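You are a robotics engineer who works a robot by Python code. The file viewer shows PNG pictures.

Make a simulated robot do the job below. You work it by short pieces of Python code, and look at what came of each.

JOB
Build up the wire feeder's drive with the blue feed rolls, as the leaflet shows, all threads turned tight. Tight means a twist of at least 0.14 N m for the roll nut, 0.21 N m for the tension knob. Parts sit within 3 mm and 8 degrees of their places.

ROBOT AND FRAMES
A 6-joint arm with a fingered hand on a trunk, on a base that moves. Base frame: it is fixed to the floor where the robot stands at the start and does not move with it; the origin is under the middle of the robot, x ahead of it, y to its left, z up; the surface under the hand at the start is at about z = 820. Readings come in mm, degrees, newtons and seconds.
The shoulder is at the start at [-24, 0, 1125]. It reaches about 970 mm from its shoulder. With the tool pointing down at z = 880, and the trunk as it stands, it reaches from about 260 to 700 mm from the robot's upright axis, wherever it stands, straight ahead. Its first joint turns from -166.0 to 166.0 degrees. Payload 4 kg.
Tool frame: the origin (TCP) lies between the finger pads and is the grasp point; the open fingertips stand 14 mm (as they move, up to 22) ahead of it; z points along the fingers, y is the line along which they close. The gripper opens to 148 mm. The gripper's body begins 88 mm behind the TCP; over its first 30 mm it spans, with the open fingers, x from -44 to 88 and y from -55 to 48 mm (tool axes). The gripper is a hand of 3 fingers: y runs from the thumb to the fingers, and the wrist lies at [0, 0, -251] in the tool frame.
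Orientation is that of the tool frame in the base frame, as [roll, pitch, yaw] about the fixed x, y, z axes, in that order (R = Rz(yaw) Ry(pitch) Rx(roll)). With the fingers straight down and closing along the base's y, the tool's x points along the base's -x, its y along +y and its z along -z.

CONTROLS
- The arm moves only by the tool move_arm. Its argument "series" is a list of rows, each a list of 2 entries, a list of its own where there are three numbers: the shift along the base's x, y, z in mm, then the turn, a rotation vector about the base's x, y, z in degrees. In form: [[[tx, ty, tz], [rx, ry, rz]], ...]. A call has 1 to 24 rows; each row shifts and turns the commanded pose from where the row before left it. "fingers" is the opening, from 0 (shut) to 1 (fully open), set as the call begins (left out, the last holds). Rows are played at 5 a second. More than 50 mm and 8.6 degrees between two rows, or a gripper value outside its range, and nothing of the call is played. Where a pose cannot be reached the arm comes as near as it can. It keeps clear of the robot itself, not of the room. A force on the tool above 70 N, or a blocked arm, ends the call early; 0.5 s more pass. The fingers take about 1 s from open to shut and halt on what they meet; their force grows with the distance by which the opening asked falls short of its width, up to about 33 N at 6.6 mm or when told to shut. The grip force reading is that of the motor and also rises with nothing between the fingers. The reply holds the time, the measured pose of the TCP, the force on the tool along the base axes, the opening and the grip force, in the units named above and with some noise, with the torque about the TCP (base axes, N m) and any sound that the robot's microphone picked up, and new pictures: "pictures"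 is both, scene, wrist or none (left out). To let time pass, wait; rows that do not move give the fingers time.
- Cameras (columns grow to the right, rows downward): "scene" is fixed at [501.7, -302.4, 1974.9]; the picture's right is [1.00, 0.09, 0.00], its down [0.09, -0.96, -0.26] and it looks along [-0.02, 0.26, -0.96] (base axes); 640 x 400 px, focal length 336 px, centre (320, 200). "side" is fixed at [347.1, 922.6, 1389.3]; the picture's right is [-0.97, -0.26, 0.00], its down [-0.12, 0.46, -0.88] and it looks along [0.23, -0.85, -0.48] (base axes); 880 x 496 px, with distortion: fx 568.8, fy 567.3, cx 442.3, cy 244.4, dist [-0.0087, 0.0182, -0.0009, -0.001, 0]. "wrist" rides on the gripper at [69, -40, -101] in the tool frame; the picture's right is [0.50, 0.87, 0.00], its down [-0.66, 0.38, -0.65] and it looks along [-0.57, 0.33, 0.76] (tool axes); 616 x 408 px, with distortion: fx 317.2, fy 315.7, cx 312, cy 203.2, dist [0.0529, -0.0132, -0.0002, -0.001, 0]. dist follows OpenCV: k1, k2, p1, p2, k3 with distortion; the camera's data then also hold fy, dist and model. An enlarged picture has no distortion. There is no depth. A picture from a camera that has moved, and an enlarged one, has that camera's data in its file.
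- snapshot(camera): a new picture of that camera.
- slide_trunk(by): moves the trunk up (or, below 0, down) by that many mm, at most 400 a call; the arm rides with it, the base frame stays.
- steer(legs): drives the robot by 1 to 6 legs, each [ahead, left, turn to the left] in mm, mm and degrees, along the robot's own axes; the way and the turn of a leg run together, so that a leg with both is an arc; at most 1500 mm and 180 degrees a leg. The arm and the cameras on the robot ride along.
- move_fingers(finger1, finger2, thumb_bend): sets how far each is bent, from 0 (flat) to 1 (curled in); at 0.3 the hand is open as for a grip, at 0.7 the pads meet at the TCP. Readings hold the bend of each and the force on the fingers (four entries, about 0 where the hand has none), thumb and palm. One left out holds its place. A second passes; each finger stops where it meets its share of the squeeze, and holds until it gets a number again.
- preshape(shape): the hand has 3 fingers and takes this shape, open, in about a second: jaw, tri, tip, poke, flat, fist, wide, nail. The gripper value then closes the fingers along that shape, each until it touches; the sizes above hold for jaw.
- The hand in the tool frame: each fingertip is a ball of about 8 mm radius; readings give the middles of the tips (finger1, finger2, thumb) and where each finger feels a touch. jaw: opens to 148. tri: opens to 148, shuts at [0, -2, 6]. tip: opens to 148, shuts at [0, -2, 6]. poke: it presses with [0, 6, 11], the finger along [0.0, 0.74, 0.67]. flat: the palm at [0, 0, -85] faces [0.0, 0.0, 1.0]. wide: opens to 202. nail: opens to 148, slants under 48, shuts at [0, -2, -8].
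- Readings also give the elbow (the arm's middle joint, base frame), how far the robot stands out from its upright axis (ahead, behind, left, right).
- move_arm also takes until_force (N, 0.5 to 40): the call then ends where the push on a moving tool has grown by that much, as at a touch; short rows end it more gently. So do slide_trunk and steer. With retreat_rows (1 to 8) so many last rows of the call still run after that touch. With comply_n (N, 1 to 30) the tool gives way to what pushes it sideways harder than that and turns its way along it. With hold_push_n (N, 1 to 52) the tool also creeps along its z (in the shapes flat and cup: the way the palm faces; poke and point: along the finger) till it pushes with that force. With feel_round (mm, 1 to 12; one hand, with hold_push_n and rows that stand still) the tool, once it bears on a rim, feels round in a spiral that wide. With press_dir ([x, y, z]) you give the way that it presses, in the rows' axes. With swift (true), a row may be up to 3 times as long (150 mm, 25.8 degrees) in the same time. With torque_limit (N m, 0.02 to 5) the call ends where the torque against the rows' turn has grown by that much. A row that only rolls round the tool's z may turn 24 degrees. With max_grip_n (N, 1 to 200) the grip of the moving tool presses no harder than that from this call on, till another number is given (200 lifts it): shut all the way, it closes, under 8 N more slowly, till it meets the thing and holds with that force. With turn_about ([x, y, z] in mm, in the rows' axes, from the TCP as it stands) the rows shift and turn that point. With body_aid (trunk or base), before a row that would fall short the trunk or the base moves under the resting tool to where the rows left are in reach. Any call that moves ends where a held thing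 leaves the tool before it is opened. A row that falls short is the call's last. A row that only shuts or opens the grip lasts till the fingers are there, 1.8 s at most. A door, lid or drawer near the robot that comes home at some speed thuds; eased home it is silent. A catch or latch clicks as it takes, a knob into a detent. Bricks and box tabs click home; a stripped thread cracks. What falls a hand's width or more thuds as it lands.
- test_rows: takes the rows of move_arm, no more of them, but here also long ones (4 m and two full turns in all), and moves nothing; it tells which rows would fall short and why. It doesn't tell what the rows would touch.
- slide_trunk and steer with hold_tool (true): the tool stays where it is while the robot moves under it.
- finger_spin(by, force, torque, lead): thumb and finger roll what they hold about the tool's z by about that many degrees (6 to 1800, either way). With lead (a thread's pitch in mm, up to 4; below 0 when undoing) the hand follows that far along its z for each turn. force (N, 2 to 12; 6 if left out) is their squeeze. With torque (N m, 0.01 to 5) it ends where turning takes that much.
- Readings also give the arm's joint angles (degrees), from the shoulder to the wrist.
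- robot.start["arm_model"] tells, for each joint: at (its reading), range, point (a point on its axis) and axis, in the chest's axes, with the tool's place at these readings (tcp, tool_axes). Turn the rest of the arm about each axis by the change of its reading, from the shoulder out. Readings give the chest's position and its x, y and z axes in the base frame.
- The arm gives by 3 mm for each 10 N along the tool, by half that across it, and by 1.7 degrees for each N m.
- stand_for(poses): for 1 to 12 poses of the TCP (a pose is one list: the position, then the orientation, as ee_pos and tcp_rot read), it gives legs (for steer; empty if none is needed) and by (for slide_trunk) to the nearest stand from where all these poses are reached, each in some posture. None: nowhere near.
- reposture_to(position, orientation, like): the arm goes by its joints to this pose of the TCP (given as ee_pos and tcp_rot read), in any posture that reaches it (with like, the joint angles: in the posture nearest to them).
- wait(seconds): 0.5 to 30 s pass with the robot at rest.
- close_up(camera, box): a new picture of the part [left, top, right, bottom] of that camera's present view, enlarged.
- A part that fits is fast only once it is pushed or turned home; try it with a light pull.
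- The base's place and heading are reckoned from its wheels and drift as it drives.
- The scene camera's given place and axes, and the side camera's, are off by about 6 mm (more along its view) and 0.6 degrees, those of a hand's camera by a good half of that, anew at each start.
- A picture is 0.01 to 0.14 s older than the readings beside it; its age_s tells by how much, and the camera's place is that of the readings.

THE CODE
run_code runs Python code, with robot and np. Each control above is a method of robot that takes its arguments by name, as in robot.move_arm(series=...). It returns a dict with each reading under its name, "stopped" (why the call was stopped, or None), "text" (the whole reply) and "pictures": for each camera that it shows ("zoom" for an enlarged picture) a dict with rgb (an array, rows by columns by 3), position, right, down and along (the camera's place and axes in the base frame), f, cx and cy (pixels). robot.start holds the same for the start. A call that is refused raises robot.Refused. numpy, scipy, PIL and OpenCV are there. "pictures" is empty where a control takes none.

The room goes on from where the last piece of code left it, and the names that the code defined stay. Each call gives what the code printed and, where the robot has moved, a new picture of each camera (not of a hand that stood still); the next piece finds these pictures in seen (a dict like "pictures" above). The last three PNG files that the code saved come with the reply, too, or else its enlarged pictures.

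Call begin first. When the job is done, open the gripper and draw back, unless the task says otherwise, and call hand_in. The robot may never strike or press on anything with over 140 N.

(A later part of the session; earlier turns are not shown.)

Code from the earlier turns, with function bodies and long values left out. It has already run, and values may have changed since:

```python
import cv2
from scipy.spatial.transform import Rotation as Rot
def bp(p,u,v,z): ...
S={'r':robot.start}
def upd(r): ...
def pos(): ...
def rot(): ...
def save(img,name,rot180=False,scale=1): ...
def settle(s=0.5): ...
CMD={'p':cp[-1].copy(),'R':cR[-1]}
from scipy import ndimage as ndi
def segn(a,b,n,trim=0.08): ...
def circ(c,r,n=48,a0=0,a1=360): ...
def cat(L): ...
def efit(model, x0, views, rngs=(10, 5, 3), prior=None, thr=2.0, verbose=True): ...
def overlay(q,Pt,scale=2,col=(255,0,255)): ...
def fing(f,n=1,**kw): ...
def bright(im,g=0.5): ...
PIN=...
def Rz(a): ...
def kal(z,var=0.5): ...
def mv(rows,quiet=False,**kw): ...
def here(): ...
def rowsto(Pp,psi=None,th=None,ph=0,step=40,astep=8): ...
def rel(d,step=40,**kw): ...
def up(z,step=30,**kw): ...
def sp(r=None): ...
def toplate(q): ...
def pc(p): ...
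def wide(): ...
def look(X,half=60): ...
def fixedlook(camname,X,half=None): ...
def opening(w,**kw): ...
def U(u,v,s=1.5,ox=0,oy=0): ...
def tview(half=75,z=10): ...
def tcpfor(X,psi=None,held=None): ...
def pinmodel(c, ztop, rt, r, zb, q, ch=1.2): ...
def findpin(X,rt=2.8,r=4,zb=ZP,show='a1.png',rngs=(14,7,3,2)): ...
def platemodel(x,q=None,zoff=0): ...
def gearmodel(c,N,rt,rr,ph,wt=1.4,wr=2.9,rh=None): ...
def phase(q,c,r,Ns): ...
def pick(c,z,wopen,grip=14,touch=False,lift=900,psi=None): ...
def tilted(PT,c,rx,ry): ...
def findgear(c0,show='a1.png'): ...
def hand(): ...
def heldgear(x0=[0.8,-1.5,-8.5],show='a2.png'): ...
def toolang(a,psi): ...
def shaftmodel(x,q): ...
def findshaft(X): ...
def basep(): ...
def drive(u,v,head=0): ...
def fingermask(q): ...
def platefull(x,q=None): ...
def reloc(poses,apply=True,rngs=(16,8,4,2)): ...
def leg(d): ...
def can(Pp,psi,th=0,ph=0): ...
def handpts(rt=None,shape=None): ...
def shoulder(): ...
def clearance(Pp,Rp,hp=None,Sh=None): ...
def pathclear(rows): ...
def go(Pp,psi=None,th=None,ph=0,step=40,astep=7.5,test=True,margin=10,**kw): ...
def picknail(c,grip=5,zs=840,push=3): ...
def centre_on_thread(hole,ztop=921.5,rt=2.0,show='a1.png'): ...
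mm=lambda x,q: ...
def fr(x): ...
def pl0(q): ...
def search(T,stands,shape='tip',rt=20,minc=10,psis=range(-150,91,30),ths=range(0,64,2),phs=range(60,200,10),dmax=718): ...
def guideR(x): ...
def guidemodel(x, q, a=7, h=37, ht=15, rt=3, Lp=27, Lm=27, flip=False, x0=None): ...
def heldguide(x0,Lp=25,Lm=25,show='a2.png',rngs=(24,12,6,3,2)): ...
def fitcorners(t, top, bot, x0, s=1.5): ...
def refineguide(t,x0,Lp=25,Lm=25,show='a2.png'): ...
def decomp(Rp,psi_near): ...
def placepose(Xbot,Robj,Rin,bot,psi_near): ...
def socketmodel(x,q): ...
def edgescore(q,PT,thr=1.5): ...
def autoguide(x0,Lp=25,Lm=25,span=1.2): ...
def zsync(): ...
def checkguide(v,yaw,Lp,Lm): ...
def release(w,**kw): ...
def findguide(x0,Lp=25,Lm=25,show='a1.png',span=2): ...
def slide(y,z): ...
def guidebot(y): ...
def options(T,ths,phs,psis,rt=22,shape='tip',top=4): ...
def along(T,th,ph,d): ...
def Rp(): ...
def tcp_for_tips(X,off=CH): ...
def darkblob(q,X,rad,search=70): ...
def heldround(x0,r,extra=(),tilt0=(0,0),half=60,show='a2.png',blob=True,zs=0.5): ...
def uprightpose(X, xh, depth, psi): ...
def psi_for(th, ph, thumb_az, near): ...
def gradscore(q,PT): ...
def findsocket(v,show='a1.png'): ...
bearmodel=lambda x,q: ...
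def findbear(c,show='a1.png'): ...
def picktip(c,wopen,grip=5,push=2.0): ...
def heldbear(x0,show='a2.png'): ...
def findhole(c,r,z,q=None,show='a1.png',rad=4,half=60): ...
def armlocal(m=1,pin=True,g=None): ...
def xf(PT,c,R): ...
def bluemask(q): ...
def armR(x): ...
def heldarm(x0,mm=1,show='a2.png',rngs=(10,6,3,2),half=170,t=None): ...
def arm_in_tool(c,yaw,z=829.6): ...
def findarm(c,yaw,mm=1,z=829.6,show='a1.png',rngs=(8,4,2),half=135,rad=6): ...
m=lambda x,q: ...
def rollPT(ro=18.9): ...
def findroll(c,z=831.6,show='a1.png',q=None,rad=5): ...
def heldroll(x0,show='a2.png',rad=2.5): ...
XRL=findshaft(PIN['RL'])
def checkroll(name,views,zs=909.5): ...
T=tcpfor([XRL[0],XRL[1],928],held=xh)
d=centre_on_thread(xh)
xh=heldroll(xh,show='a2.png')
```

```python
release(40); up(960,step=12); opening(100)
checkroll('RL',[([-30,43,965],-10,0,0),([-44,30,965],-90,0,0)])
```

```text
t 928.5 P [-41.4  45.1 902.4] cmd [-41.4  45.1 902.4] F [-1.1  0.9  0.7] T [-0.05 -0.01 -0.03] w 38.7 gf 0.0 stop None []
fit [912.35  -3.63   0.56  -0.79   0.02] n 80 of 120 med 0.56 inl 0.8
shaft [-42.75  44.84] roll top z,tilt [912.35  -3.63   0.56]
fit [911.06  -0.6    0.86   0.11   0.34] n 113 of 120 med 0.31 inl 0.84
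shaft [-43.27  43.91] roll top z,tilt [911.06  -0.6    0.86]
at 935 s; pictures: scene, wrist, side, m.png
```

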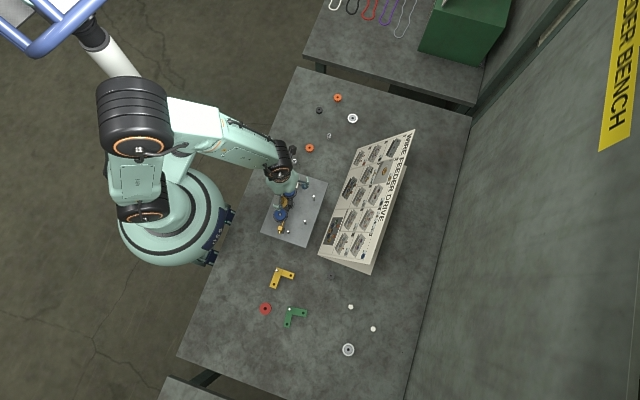

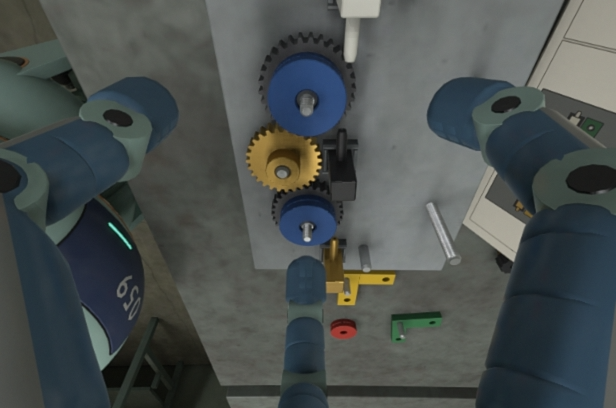

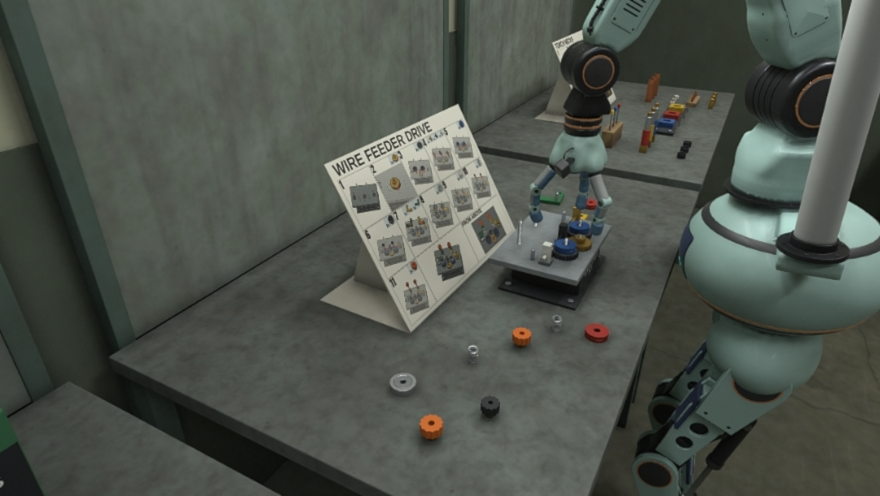

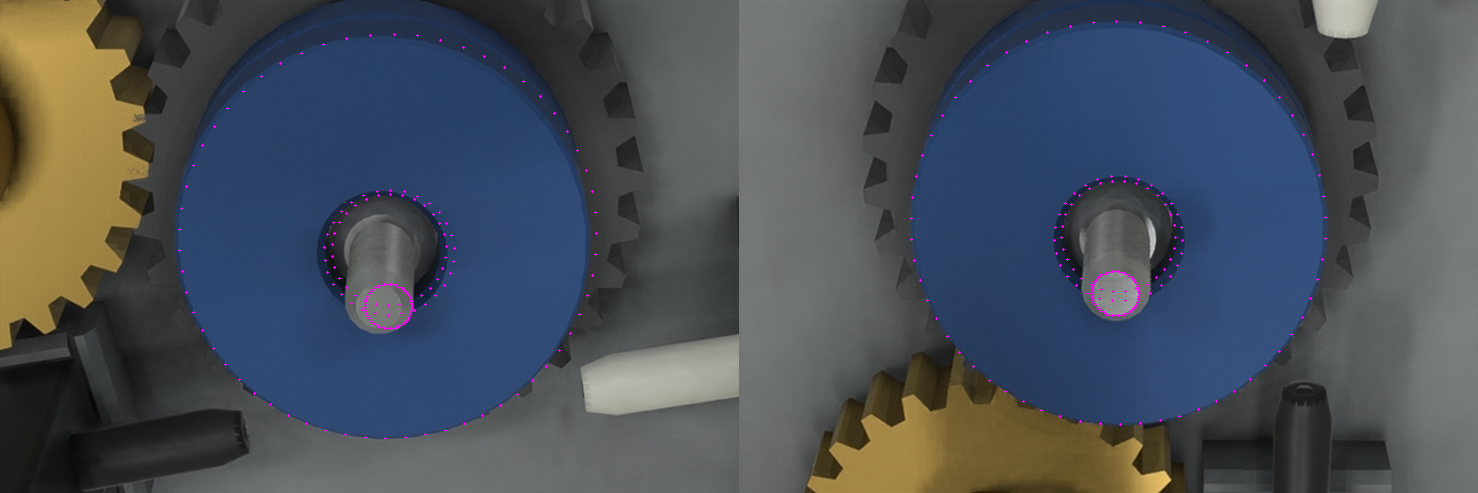

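```python
up(975); upd(robot.preshape(shape='tip')); opening(40)
go([-70,200,975],psi=0); go([-60,401,900],psi=0); go([-60,401,872],step=15); settle()
N2=findhole([-60,401],3.39,841.3,rad=5)
q=look([N2[0],N2[1],835],55); save(bright(q['rgb'],.6),'a2.png')
```

```text
fit [-59.77 399.92] n 50 of 50 med 0.05 inl 1.0
at 945 s; pictures: scene, wrist, side, a1.png, a2.png
```

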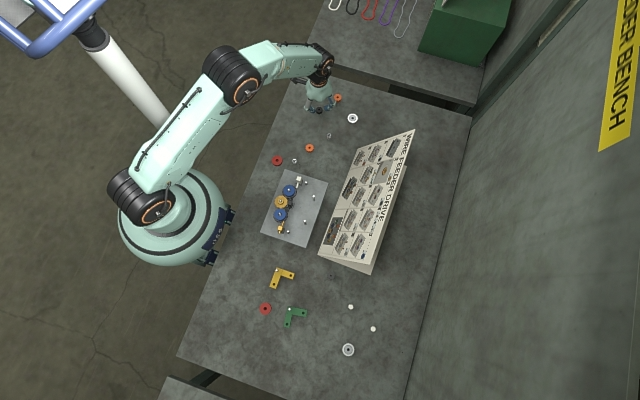

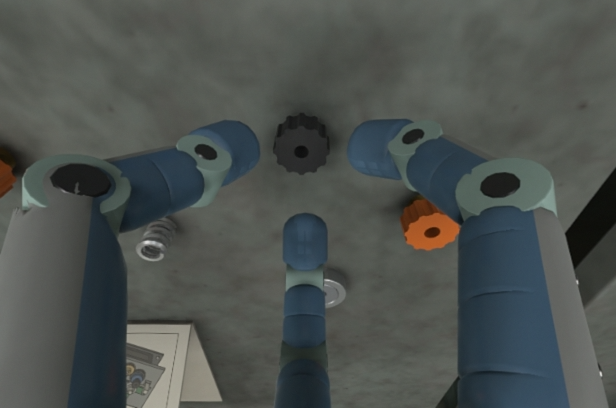

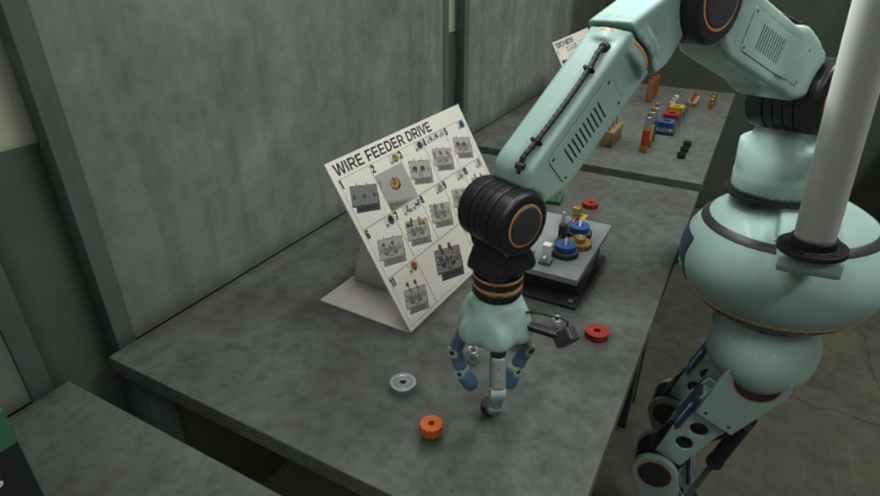

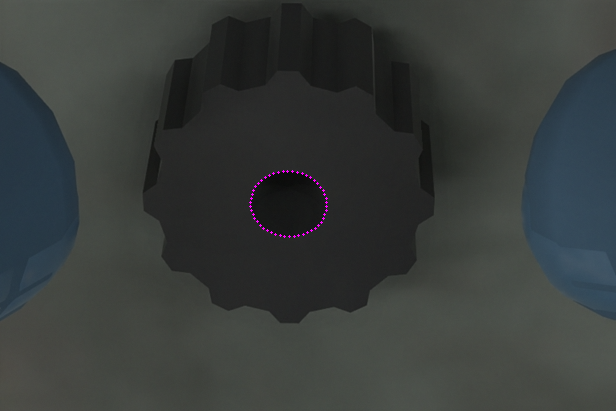

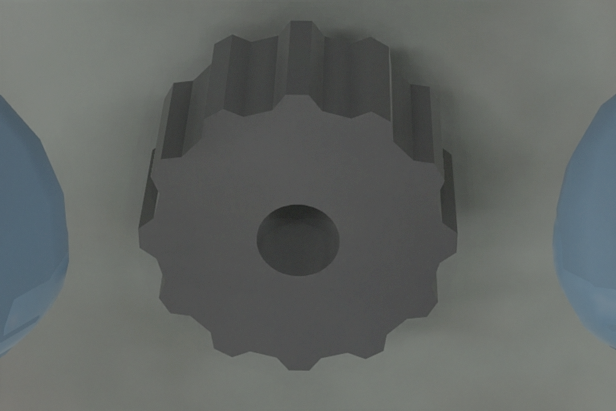

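```python
for p in [(289,370),(310,370),(321,359),(346,353),(366,358),(384,350),(386,334),(279,359),(252,352),(233,357),(215,348),(289,95),(309,95),(320,110),(345,117),(372,112)]:
    X=bp(q,*p,841.3)[:2]-N2; print(p,np.linalg.norm(X).round(2),np.degrees(np.arctan2(X[1],X[0])).round(1))
opening(38)
go(tcpfor([N2[0],N2[1],858],psi=15,held=[0.5,0]),psi=15,step=10); 
r=rel([0,0,841.0-here()[2]],step=2,until_force=3); settle(); sp()
fing(0,n=4,max_grip_n=8); hand()
rel([0,0,10],step=2); settle(1); hand(); sp()
xh=heldround([0.5,0,-0.3],3.39,blob=True)
```

```text
(289, 370) 13.06 -4.5
(310, 370) 13.04 3.5
(321, 359) 11.98 8.4
(346, 353) 11.88 19.2
(366, 358) 13.02 25.6
(384, 350) 13.04 33.3
(386, 334) 11.78 38.4
(279, 359) 12.01 -8.9
(252, 352) 11.88 -20.4
(233, 357) 13.03 -26.4
(215, 348) 12.97 -34.2
(289, 95) 12.97 -178.3
(309, 95) 13.02 174.9
(320, 110) 11.87 170.4
(345, 117) 11.78 160.6
(372, 112) 13.01 152.6
t 949.3 P [-58.1 399.7 841.2] cmd [-58.6 399.6 841. ] F [ 0.8 -0.  -0.9] T [ 0.03 -0.    0.  ] w 38.3 gf 0.1 stop None []
w 21.6 gf 7.7 ff [7.0, 7.3, 0.0, 0.0, 6.9, 0.0] r [18.7 17.4 17.8] z [6.2 5.8 6. ] touch [[11.0, 6.7, 5.9], [-11.4, 5.0, 6.3], [0.0, -13.2, 6.0]] F [-0.6, -0.1, -0.2]
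w 21.8 gf 7.9 ff [7.1, 6.4, 0.0, 0.0, 7.1, 0.1] r [18.7 17.4 17.8] z [5.8 5.8 6. ] touch [[11.7, 6.1, 6.2], [-11.0, 5.6, 6.5], [1.0, -13.2, 6.2]] F [0.3, 0.3, -0.5]
t 953.4 P [-58.9 400.  851.5] cmd [-58.7 399.6 851.1] F [ 0.2  0.4 -0.5] T [0.01 0.01 0.01] w 21.8 gf 7.9 stop None []
fit [ 1.14 -0.19 -0.31 -1.13 -0.81] n 61 of 60 med 0.04 inl 1.0
at 953 s; pictures: scene, wrist, side, a2.png
```

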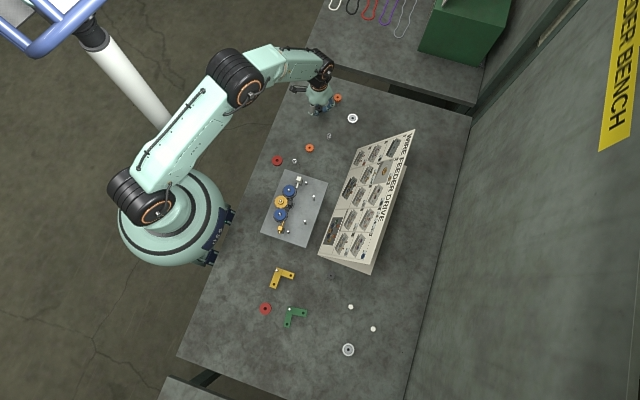

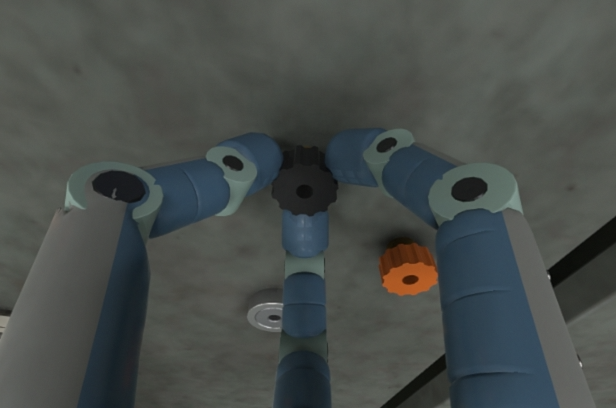

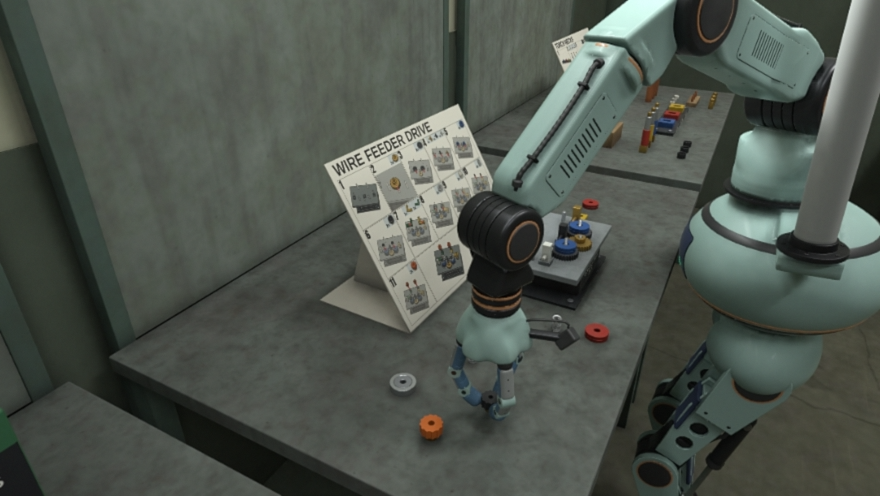

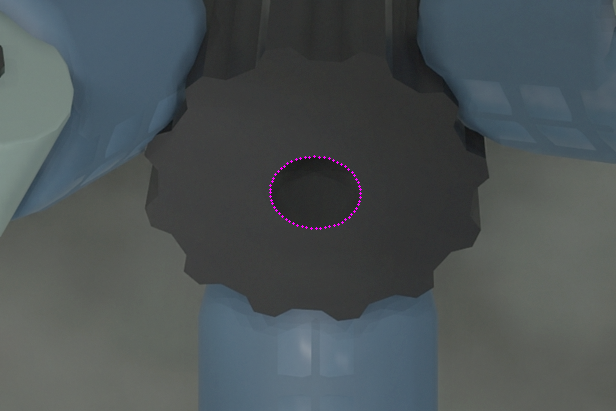

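```python
def threadPT(x,q,zt=921.5,rt=2.05,r=3.0,ch=1.2,L=8):
    d=q['position'][:2]-np.array(x[:2]); n=np.array([-d[1],d[0],0])/np.linalg.norm(d); C0=np.array([x[0],x[1],0.]); a=np.degrees(np.arctan2(d[1],d[0]))
    return cat([circ([x[0],x[1],zt],rt,30),circ([x[0],x[1],zt-ch],r,16,a+110,a+250)]+[segn(C0+s*r*n+[0,0,zt-L],C0+s*r*n+[0,0,zt-ch-.3],10) for s in(1,-1)])
def findthread(X,rt=2.05,r=3.0,L=8,show='a1.png',rad=2.5,q=None):
    q=q or look([X[0],X[1],X[2]],52); m=lambda x,q:threadPT(x,q,X[2],rt,r,L=L)
    _,a,b=max((np.minimum(gradscore(q,m([X[0]+a,X[1]+b],q)),12).sum(),a,b) for a in np.arange(-rad,rad+.1,.15) for b in np.arange(-rad,rad+.1,.15))
    x=efit(m,[X[0]+a,X[1]+b],[q],rngs=(4,3,2),thr=.6)
    if show: save(overlay(q,m(x,q)[0],1.5),show)
    return x
up(900,step=18); go([-80,200,980],psi=0,step=45)
go(tcpfor([XRL[0],XRL[1],980],held=xh),step=40); up(959,step=10); settle()
XT=findthread([XRL[0],XRL[1],921.5])
xh=heldround(xh[:3],3.39,blob=False,show='a2.png')
qs=fixedlook('side',[XRL[0],XRL[1],930]); save(qs['rgb'],'a3.png'); sp()
```

```text
fit [-42.88  43.44] n 63 of 66 med 0.26 inl 0.83
fit [ 0.62  0.05 -0.36 -0.67 -0.39] n 65 of 60 med 0.04 inl 1.0
t 958.8 P [-41.   44.1 959.2] cmd [-41.8  43.2 959. ] F [ 0.5  0.  -0.1] T [-0.    0.05 -0.01] w 22.1 gf 7.8 stop None []
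at 959 s; pictures: scene, wrist, side, a1.png, a2.png, a3.png
```

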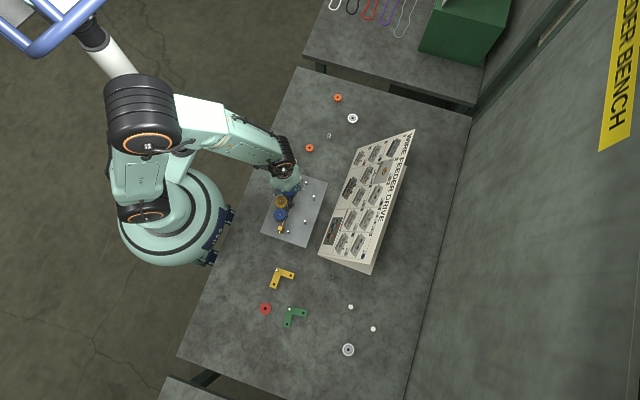

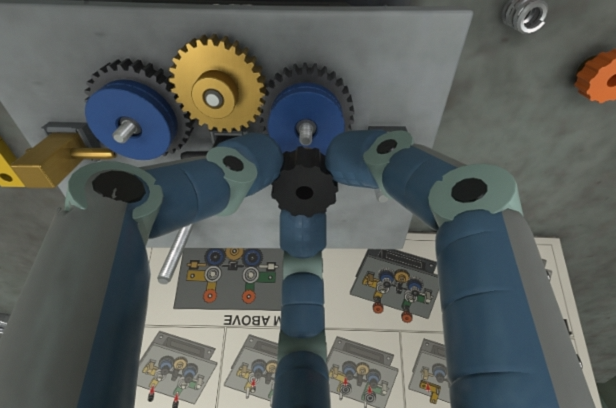

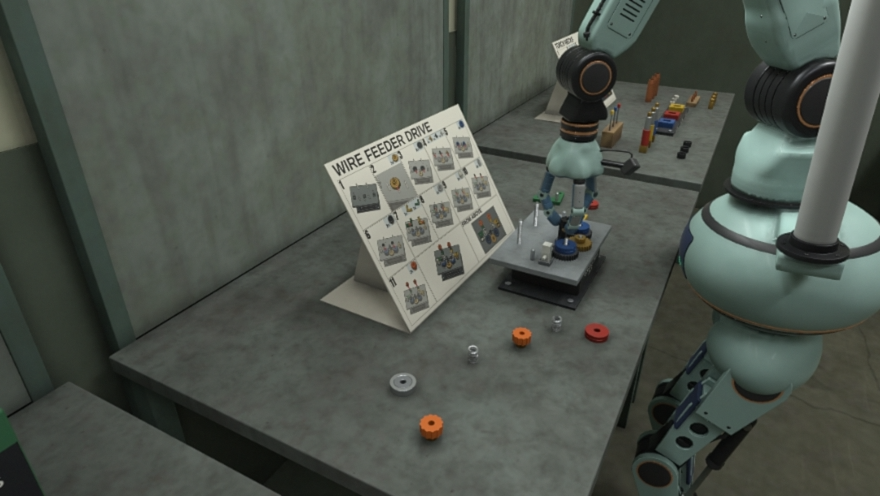

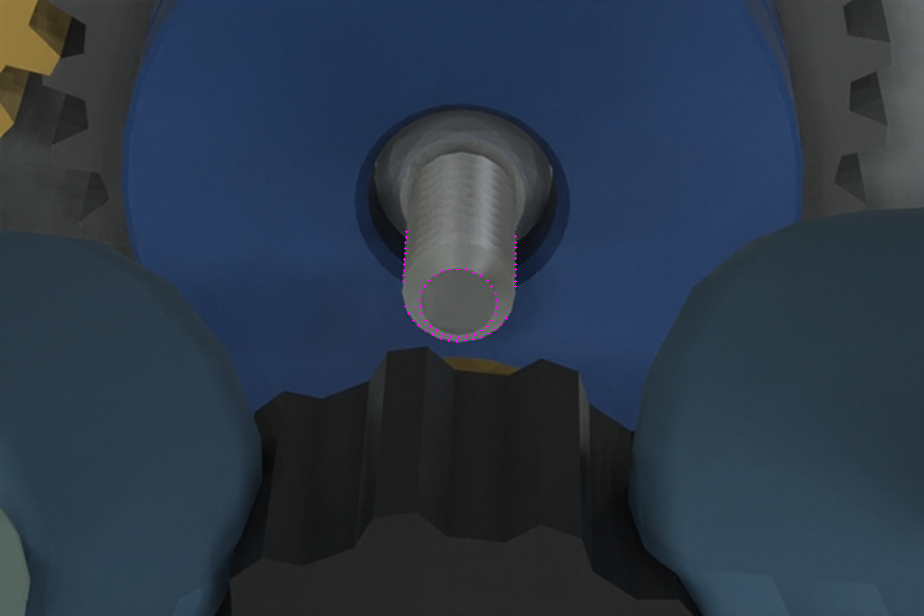

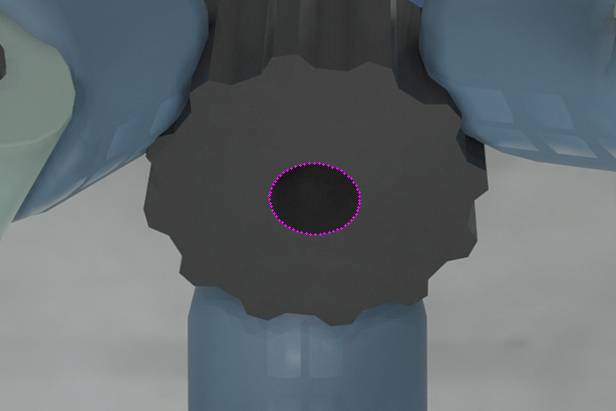

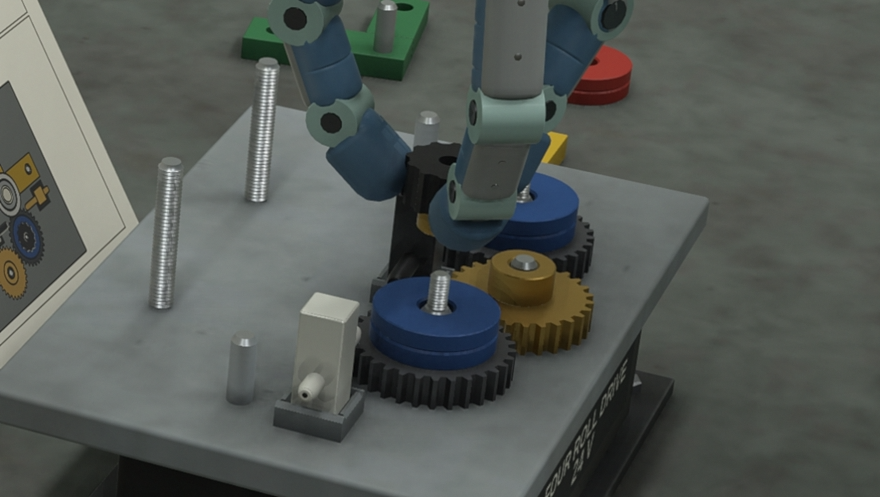

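```python
def nutbottom(xh,depth): return xh[:3]+Rot.from_rotvec([xh[3],xh[4],0],degrees=True).apply([0,0,depth])
b=nutbottom(xh,20.7); print(b)
T=tcpfor([XT[0],XT[1],946],held=b); print(T-here()); go(T,step=6,test=False); settle()
r=rel([0,0,-14],step=0.7,until_force=3); sp(); settle(); sp(); hand(); zsync()
xh=heldround(xh[:3],3.39,blob=False,show='a2.png')
qs=fixedlook('side',[XRL[0],XRL[1],930]); save(qs['rgb'],'a3.png')
```

```text
[ 0.48  0.29 20.33]
[ -0.78  -0.28 -13.  ]
STOPPED stopped in row 14: the force on the tool changed by as much as was asked; the commanded pose now lies on the row's line, as far along as the tool got []
t 963.6 P [-42.9  43.6 938.1] cmd [-42.6  43.  938.1] F [-1.8 -0.3 -1.9] T [ 0.04 -0.02 -0.02] w 21.4 gf 7.6 stop stopped in row 14: the force on the tool changed by as much as was asked; the commanded pose now lies on the row's line, as far along as the tool got []
t 964.2 P [-42.9  43.6 938.1] cmd [-42.6  43.  938.1] F [-0.4  0.3 -2.2] T [ 0.03 -0.01  0.01] w 21.4 gf 8.6 stop None []
w 21.4 gf 8.6 ff [6.5, 5.8, 0.0, 0.0, 7.0, 0.1] r [19.3 18.6 18.1] z [5.2 6.2 4.6] touch [[11.6, 5.9, 5.9], [-11.5, 5.6, 6.0], [0.5, -12.1, 5.5]] F [-0.3, 0.4, -2.2]
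fit [ 0.92  0.28  0.05 -0.22  0.01] n 65 of 60 med 0.04 inl 1.0
at 964 s; pictures: scene, wrist, side, a2.png, a3.png
```

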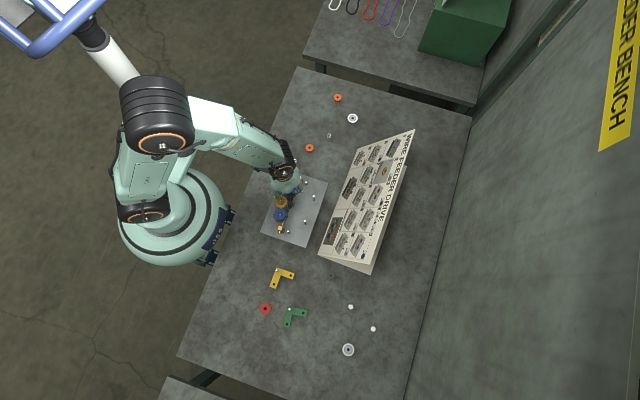

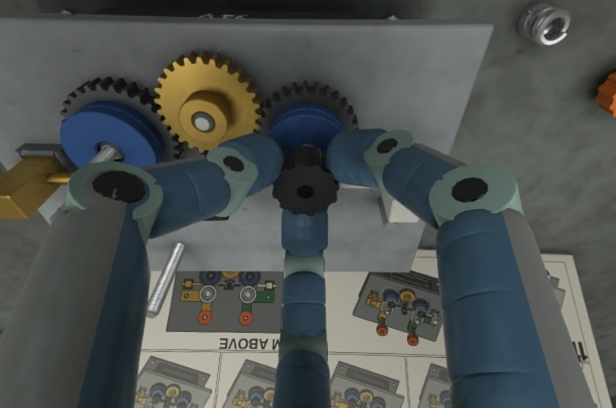

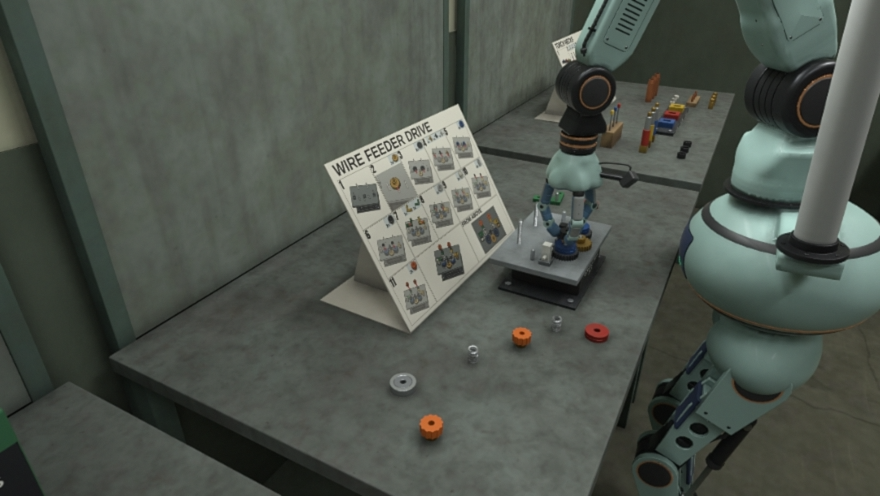

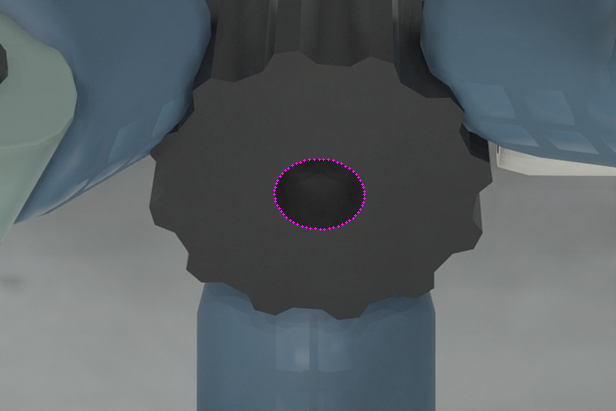

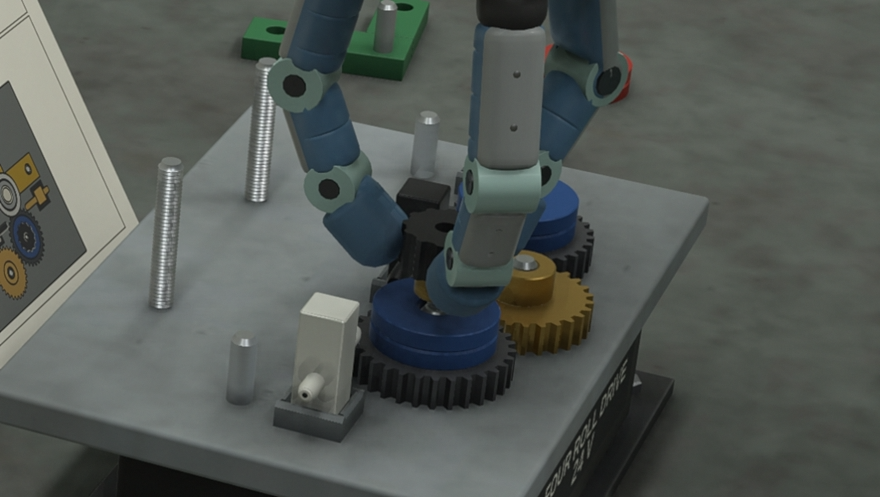

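```python
def twist(deg,step=8,about=None,**kw):
    n=int(np.ceil(abs(deg)/step)); ax=CMD['R'].apply([0,0,1]); R0=rot()
    rows=[[[0,0,0],(ax*deg/n).tolist()]]*n
    if about is not None: kw['turn_about']=CMD['R'].apply([about[0],about[1],0]).tolist()
    kw.setdefault('pictures','none')
    r=upd(robot.move_arm(series=rows,**kw)); Rc=Rot.from_rotvec(ax*deg,degrees=True)*CMD['R']
    CMD['R']=rot() if r['stopped'] else Rc
    CMD['p']=pos(); CMD['var']=np.array([.5,.5,.5]); S['psi']=decomp(Rp(),S['psi']-deg)[0]
    return r
r=twist(90,about=xh,hold_push_n=3,torque_limit=0.1); print(r['text']); print(S['psi'])
xh=heldround(xh[:3],3.39,blob=False,show='a2.png')
qs=fixedlook('side',[XRL[0],XRL[1],930]); save(qs['rgb'],'a3.png')
```

```text
t: 967.0
ee_pos: [367.5, 12.9, 937.2]
tcp_rot: [179.8, -0.1, 46.6]
wrist_force: [-0.8, -0.8, 2.7]
ft_torque: [-0.01, -0.01, 0.01]
gripper_width: 21.6
grip_force: 8.1
shape: tip
bend: [0.64, 0.65, 0.64]
finger forces: [6.9, 7.7, 0.0, 0.0, 8.2, 0.0]
fingertips: [[16.3, 9.0, 4.8], [-16.1, 9.3, 6.2], [0.5, -18.1, 4.6]]
touch: [[11.0, 5.9, 4.2], [-10.8, 5.4, 6.1], [0.0, -12.2, 4.7]]
joint angles: [-34.3, 21.7, 0.0, 133.4, -6.0, 21.8, 69.6]
elbow: [217.6, -53.0, 1495.7]
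joints allow a turn about the tool's z of: [100.0, -240.0]
trunk travel left (down, up): [-318.0, -1.0]
robot x, y, heading: [38.2, -112.1, -13.8]
stands out: [348.0, 260.0, 350.0, 260.0]
chest position: [4.0, -102.6, 1171.9]
chest axes: [[0.9694, -0.2364, -0.0653], [0.2369, 0.9715, 0.0001], [0.0635, -0.0156, 0.9979]]
stops so far: 2
-90.00000000000003
fit [ 0.76  0.26 -0.61  0.01 -0.45] n 65 of 60 med 0.04 inl 0.98
at 967 s; pictures: scene, wrist, side, a2.png, a3.png
```

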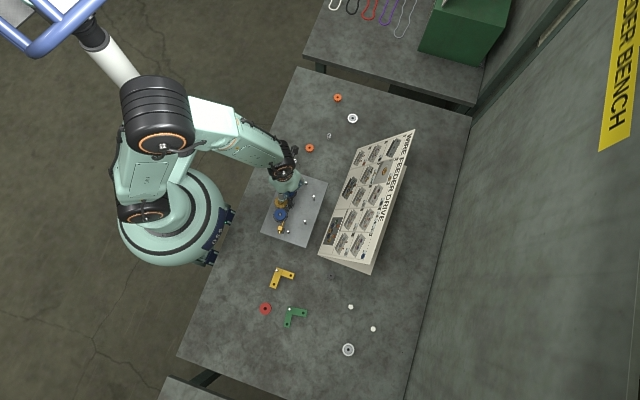

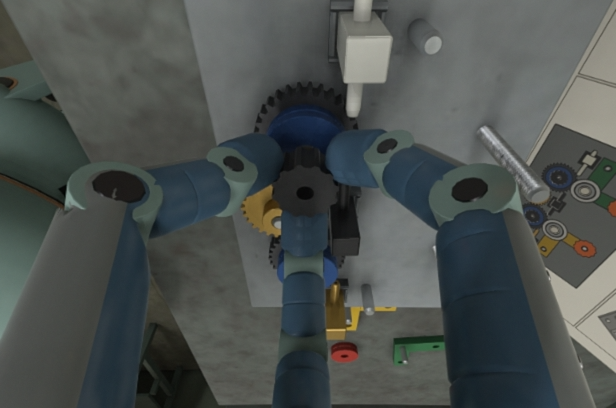

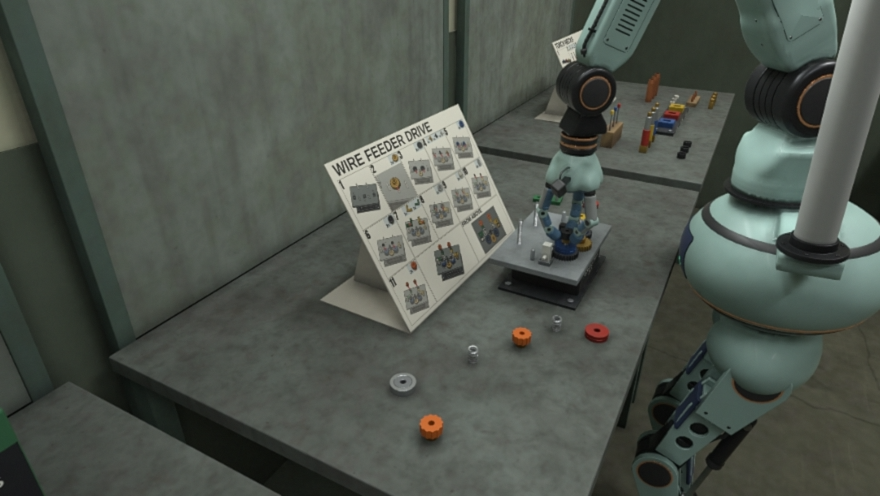

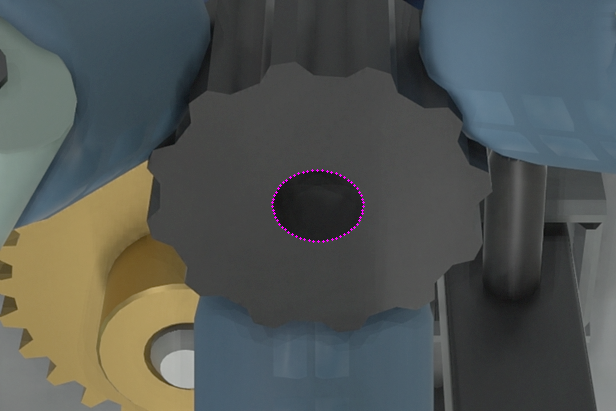

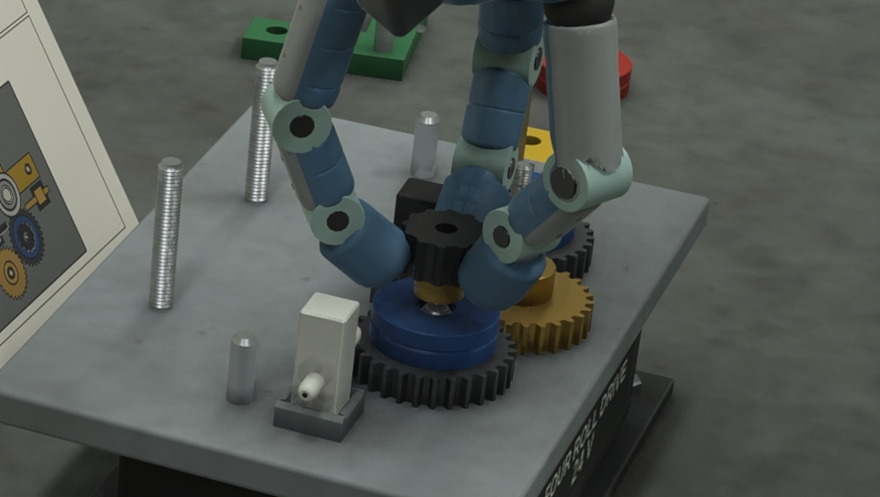

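```python
def resync():
    CMD['R']=rot(); CMD['p']=pos(); CMD['var']=np.array([.5,.5,.5]); S['psi']=decomp(Rp(),S['psi'])[0]
def spin(by,**kw):
    t0=S['r']['t']; r=upd(robot.finger_spin(by=by,**kw)); resync()
    print([l for l in r['text'].split('\n') if not any(l.startswith(k) for k in ('t:','ee_pos','tcp_rot','bend','elbow','trunk','robot x','stands','chest','shape','joint angles'))], 'dt',round(r['t']-t0,1),'P',here(),'psi',round(S['psi'],1)); return r
r=spin(360,torque=0.17,lead=1.0)
xh=heldround(xh[:3],3.39,blob=True,show='a2.png')
qs2=fixedlook('side',[XRL[0],XRL[1],930]); save(qs2['rgb'],'a3.png')
```

```text
['wrist_force: [-0.9, 0.3, 0.2]', 'mean force: [-0.12, 0.16, -0.43]', 'ft_torque: [-0.02, 0.0, 0.03]', 'gripper_width: 33.2', 'grip_force: 0.0', 'finger forces: [0.1, 0.0, 0.0, 0.0, 0.0, 0.1]', 'fingertips: [[19.9, 12.7, 5.9], [-20.2, 11.7, 6.0], [0.0, -24.5, 6.2]]', 'stops so far: 2', 'fingers rolled: 360.0', 'strokes: 3'] dt 27.9 P [-42.22  42.75 937.2 ] psi -89.9
fit [ 0.75  0.01  0.09 -0.1  -0.57] n 65 of 60 med 0.06 inl 0.98
at 995 s; pictures: scene, wrist, side, a2.png, a3.png
```

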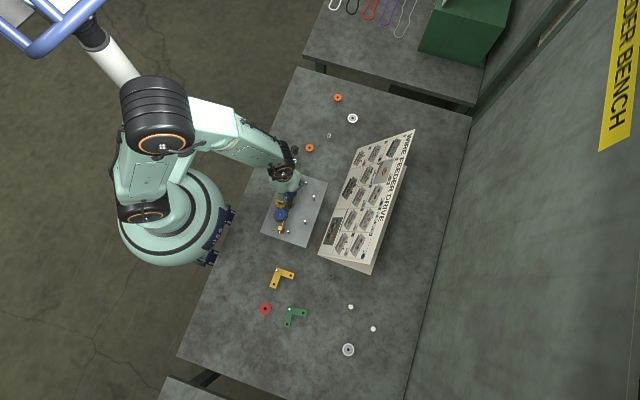

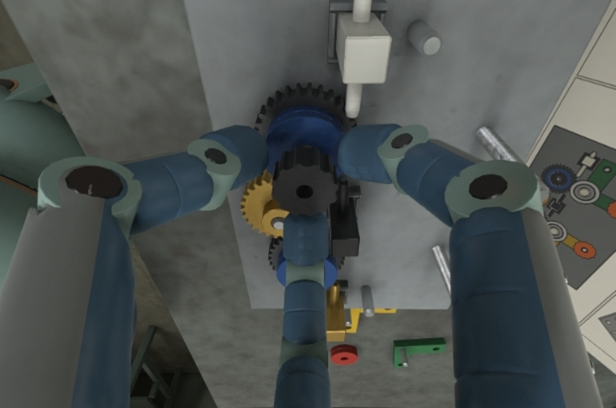

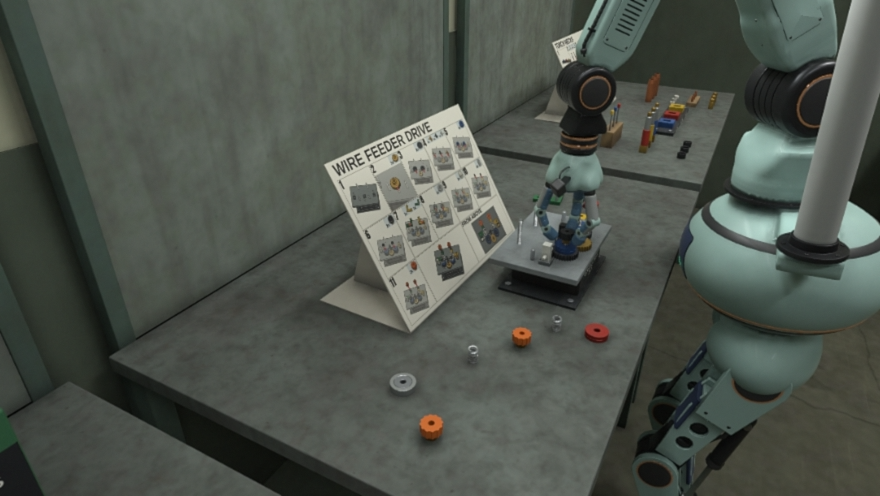

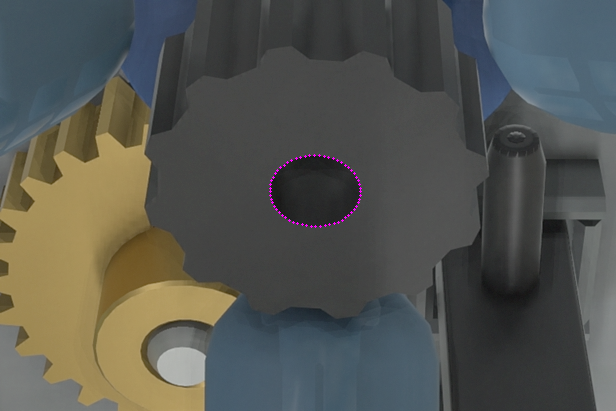

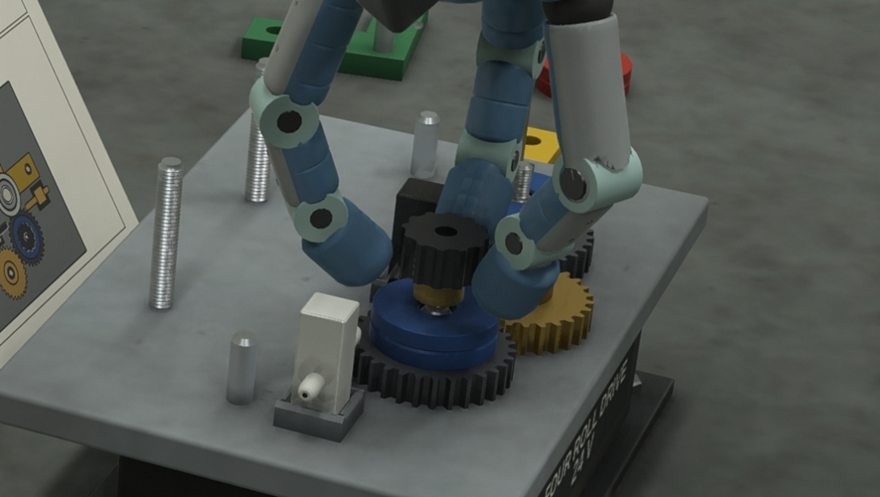

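```python
import time; w0=time.time()
def sideh(X,z0,r=3.39,show='a3.png',cam='side',rad=6):
    q=fixedlook(cam,[X[0],X[1],z0-8]); g=ndi.gaussian_filter(q['rgb'].astype(float).mean(2),0.8); best=[]
    for z in np.arange(z0-rad,z0+rad,.15):
        for du in np.arange(-2,2.1,.2):
            best.append((gradscore(q,circ([X[0]+du,X[1],z],r,30)).sum(),z,du))
    s,z,du=max(best)
    if show: save(overlay(q,circ([X[0]+du,X[1],z],r,30)[0],1),show)
    return round(z,2),round(du,2)
print(sideh(PIN['RL'],937))
r=spin(1440,torque=0.17,lead=1.0)
print(sideh(PIN['RL'],933)); xh=heldround(xh[:3],3.39,blob=True,show='a2.png'); print(time.time()-w0)
```

```text
(np.float64(936.25), np.float64(-0.0))
['wrist_force: [0.2, 0.2, -0.1]', 'mean force: [0.18, 0.8, 0.15]', 'ft_torque: [0.02, 0.0, -0.03]', 'gripper_width: 32.6', 'grip_force: 0.1', 'finger forces: [0.1, 0.0, 0.0, 0.0, 0.0, 0.0]', 'fingertips: [[21.1, 13.1, 5.6], [-20.9, 12.2, 5.9], [0.0, -24.5, 6.2]]', 'stops so far: 2', 'fingers rolled: 1059.0', 'strokes: 8', 'stopped: the twist at the wrist rose to the torque asked for'] dt 76.7 P [-43.27  44.56 940.2 ] psi -38.1
(np.float64(933.6), np.float64(-0.0))
fit [ 2.18  5.96  0.09  7.25 -1.68] n 13 of 60 med 0.23 inl 0.92
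88.04185461997986
at 1072 s; pictures: scene, wrist, side, a3.png, a2.png
```

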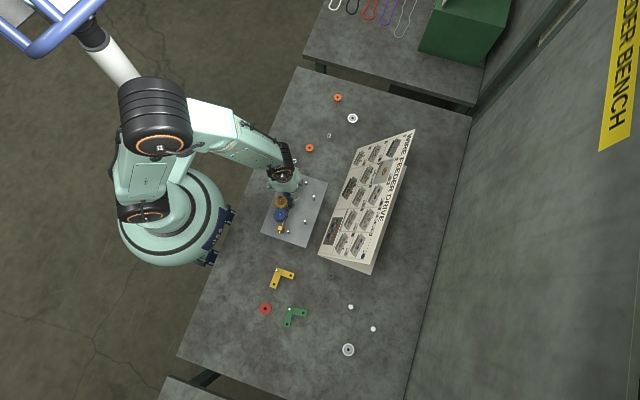

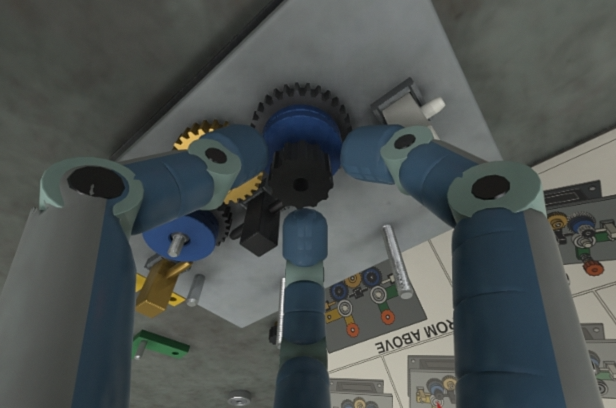

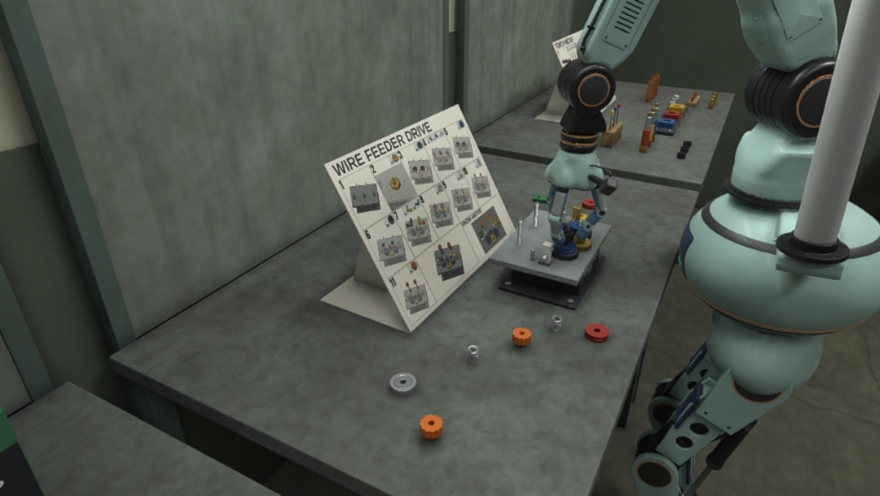

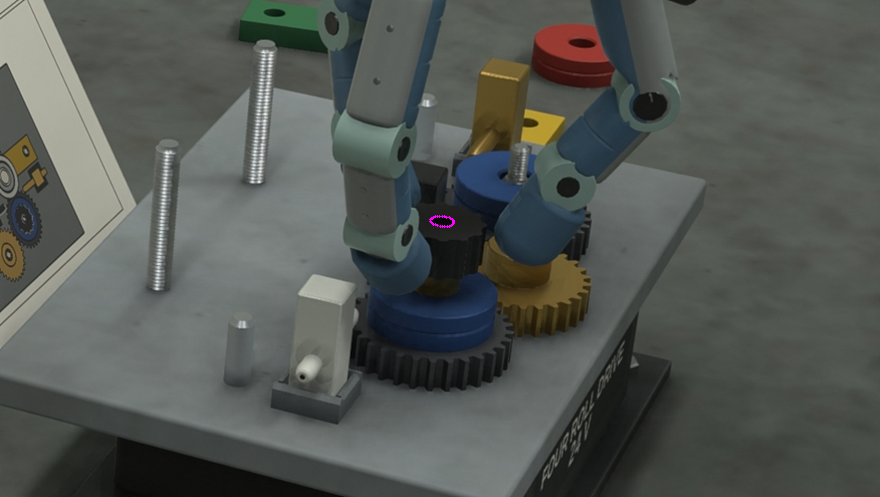

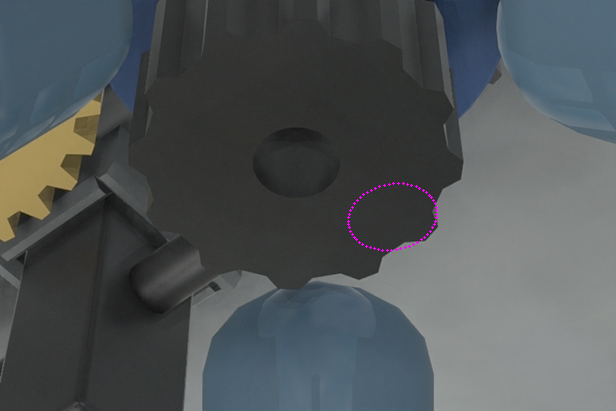

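```python
print(r['text'])
up(975,step=12); opening(90); settle()
print(sideh(PIN['RL'],933))
q=fixedlook('side',[-44,43,915]); im=cv2.resize(q['rgb'][130:370,290:610],None,fx=3,fy=3,interpolation=cv2.INTER_CUBIC); save(bright(im,.7),'a3.png')
go([-90,43,985],psi=0,th=0); settle(); q=look([-44,43,918],70); save(bright(q['rgb'],.7),'a1.png')
go([-150,43,960],psi=0,step=30); settle(); q=look([-44,43,915],52); save(bright(q['rgb'],.7),'a2.png')
```

```text
t: 1071.6
ee_pos: [367.1, 14.9, 940.2]
tcp_rot: [179.3, -1.5, 98.5]
wrist_force: [0.2, 0.2, -0.1]
mean force: [0.18, 0.8, 0.15]
ft_torque: [0.02, 0.0, -0.03]
gripper_width: 32.6
grip_force: 0.1
shape: tip
bend: [0.61, 0.61, 0.61]
finger forces: [0.1, 0.0, 0.0, 0.0, 0.0, 0.0]
fingertips: [[21.1, 13.1, 5.6], [-20.9, 12.2, 5.9], [0.0, -24.5, 6.2]]
joint angles: [-33.4, 21.1, 0.0, 133.8, -2.0, 21.0, 13.0]
elbow: [214.1, -55.0, 1495.5]
trunk travel left (down, up): [-318.0, -1.0]
robot x, y, heading: [38.2, -112.1, -13.8]
stands out: [349.0, 260.0, 350.0, 260.0]
chest position: [4.2, -102.6, 1171.9]
chest axes: [[0.9694, -0.2364, -0.0655], [0.2369, 0.9715, 0.0], [0.0637, -0.0155, 0.9979]]
stops so far: 2
fingers rolled: 1059.0
strokes: 8
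stopped: the twist at the wrist rose to the torque asked for
(np.float64(933.6), np.float64(-0.0))
at 1079 s; pictures: scene, wrist, side, a3.png, a1.png, a2.png
```

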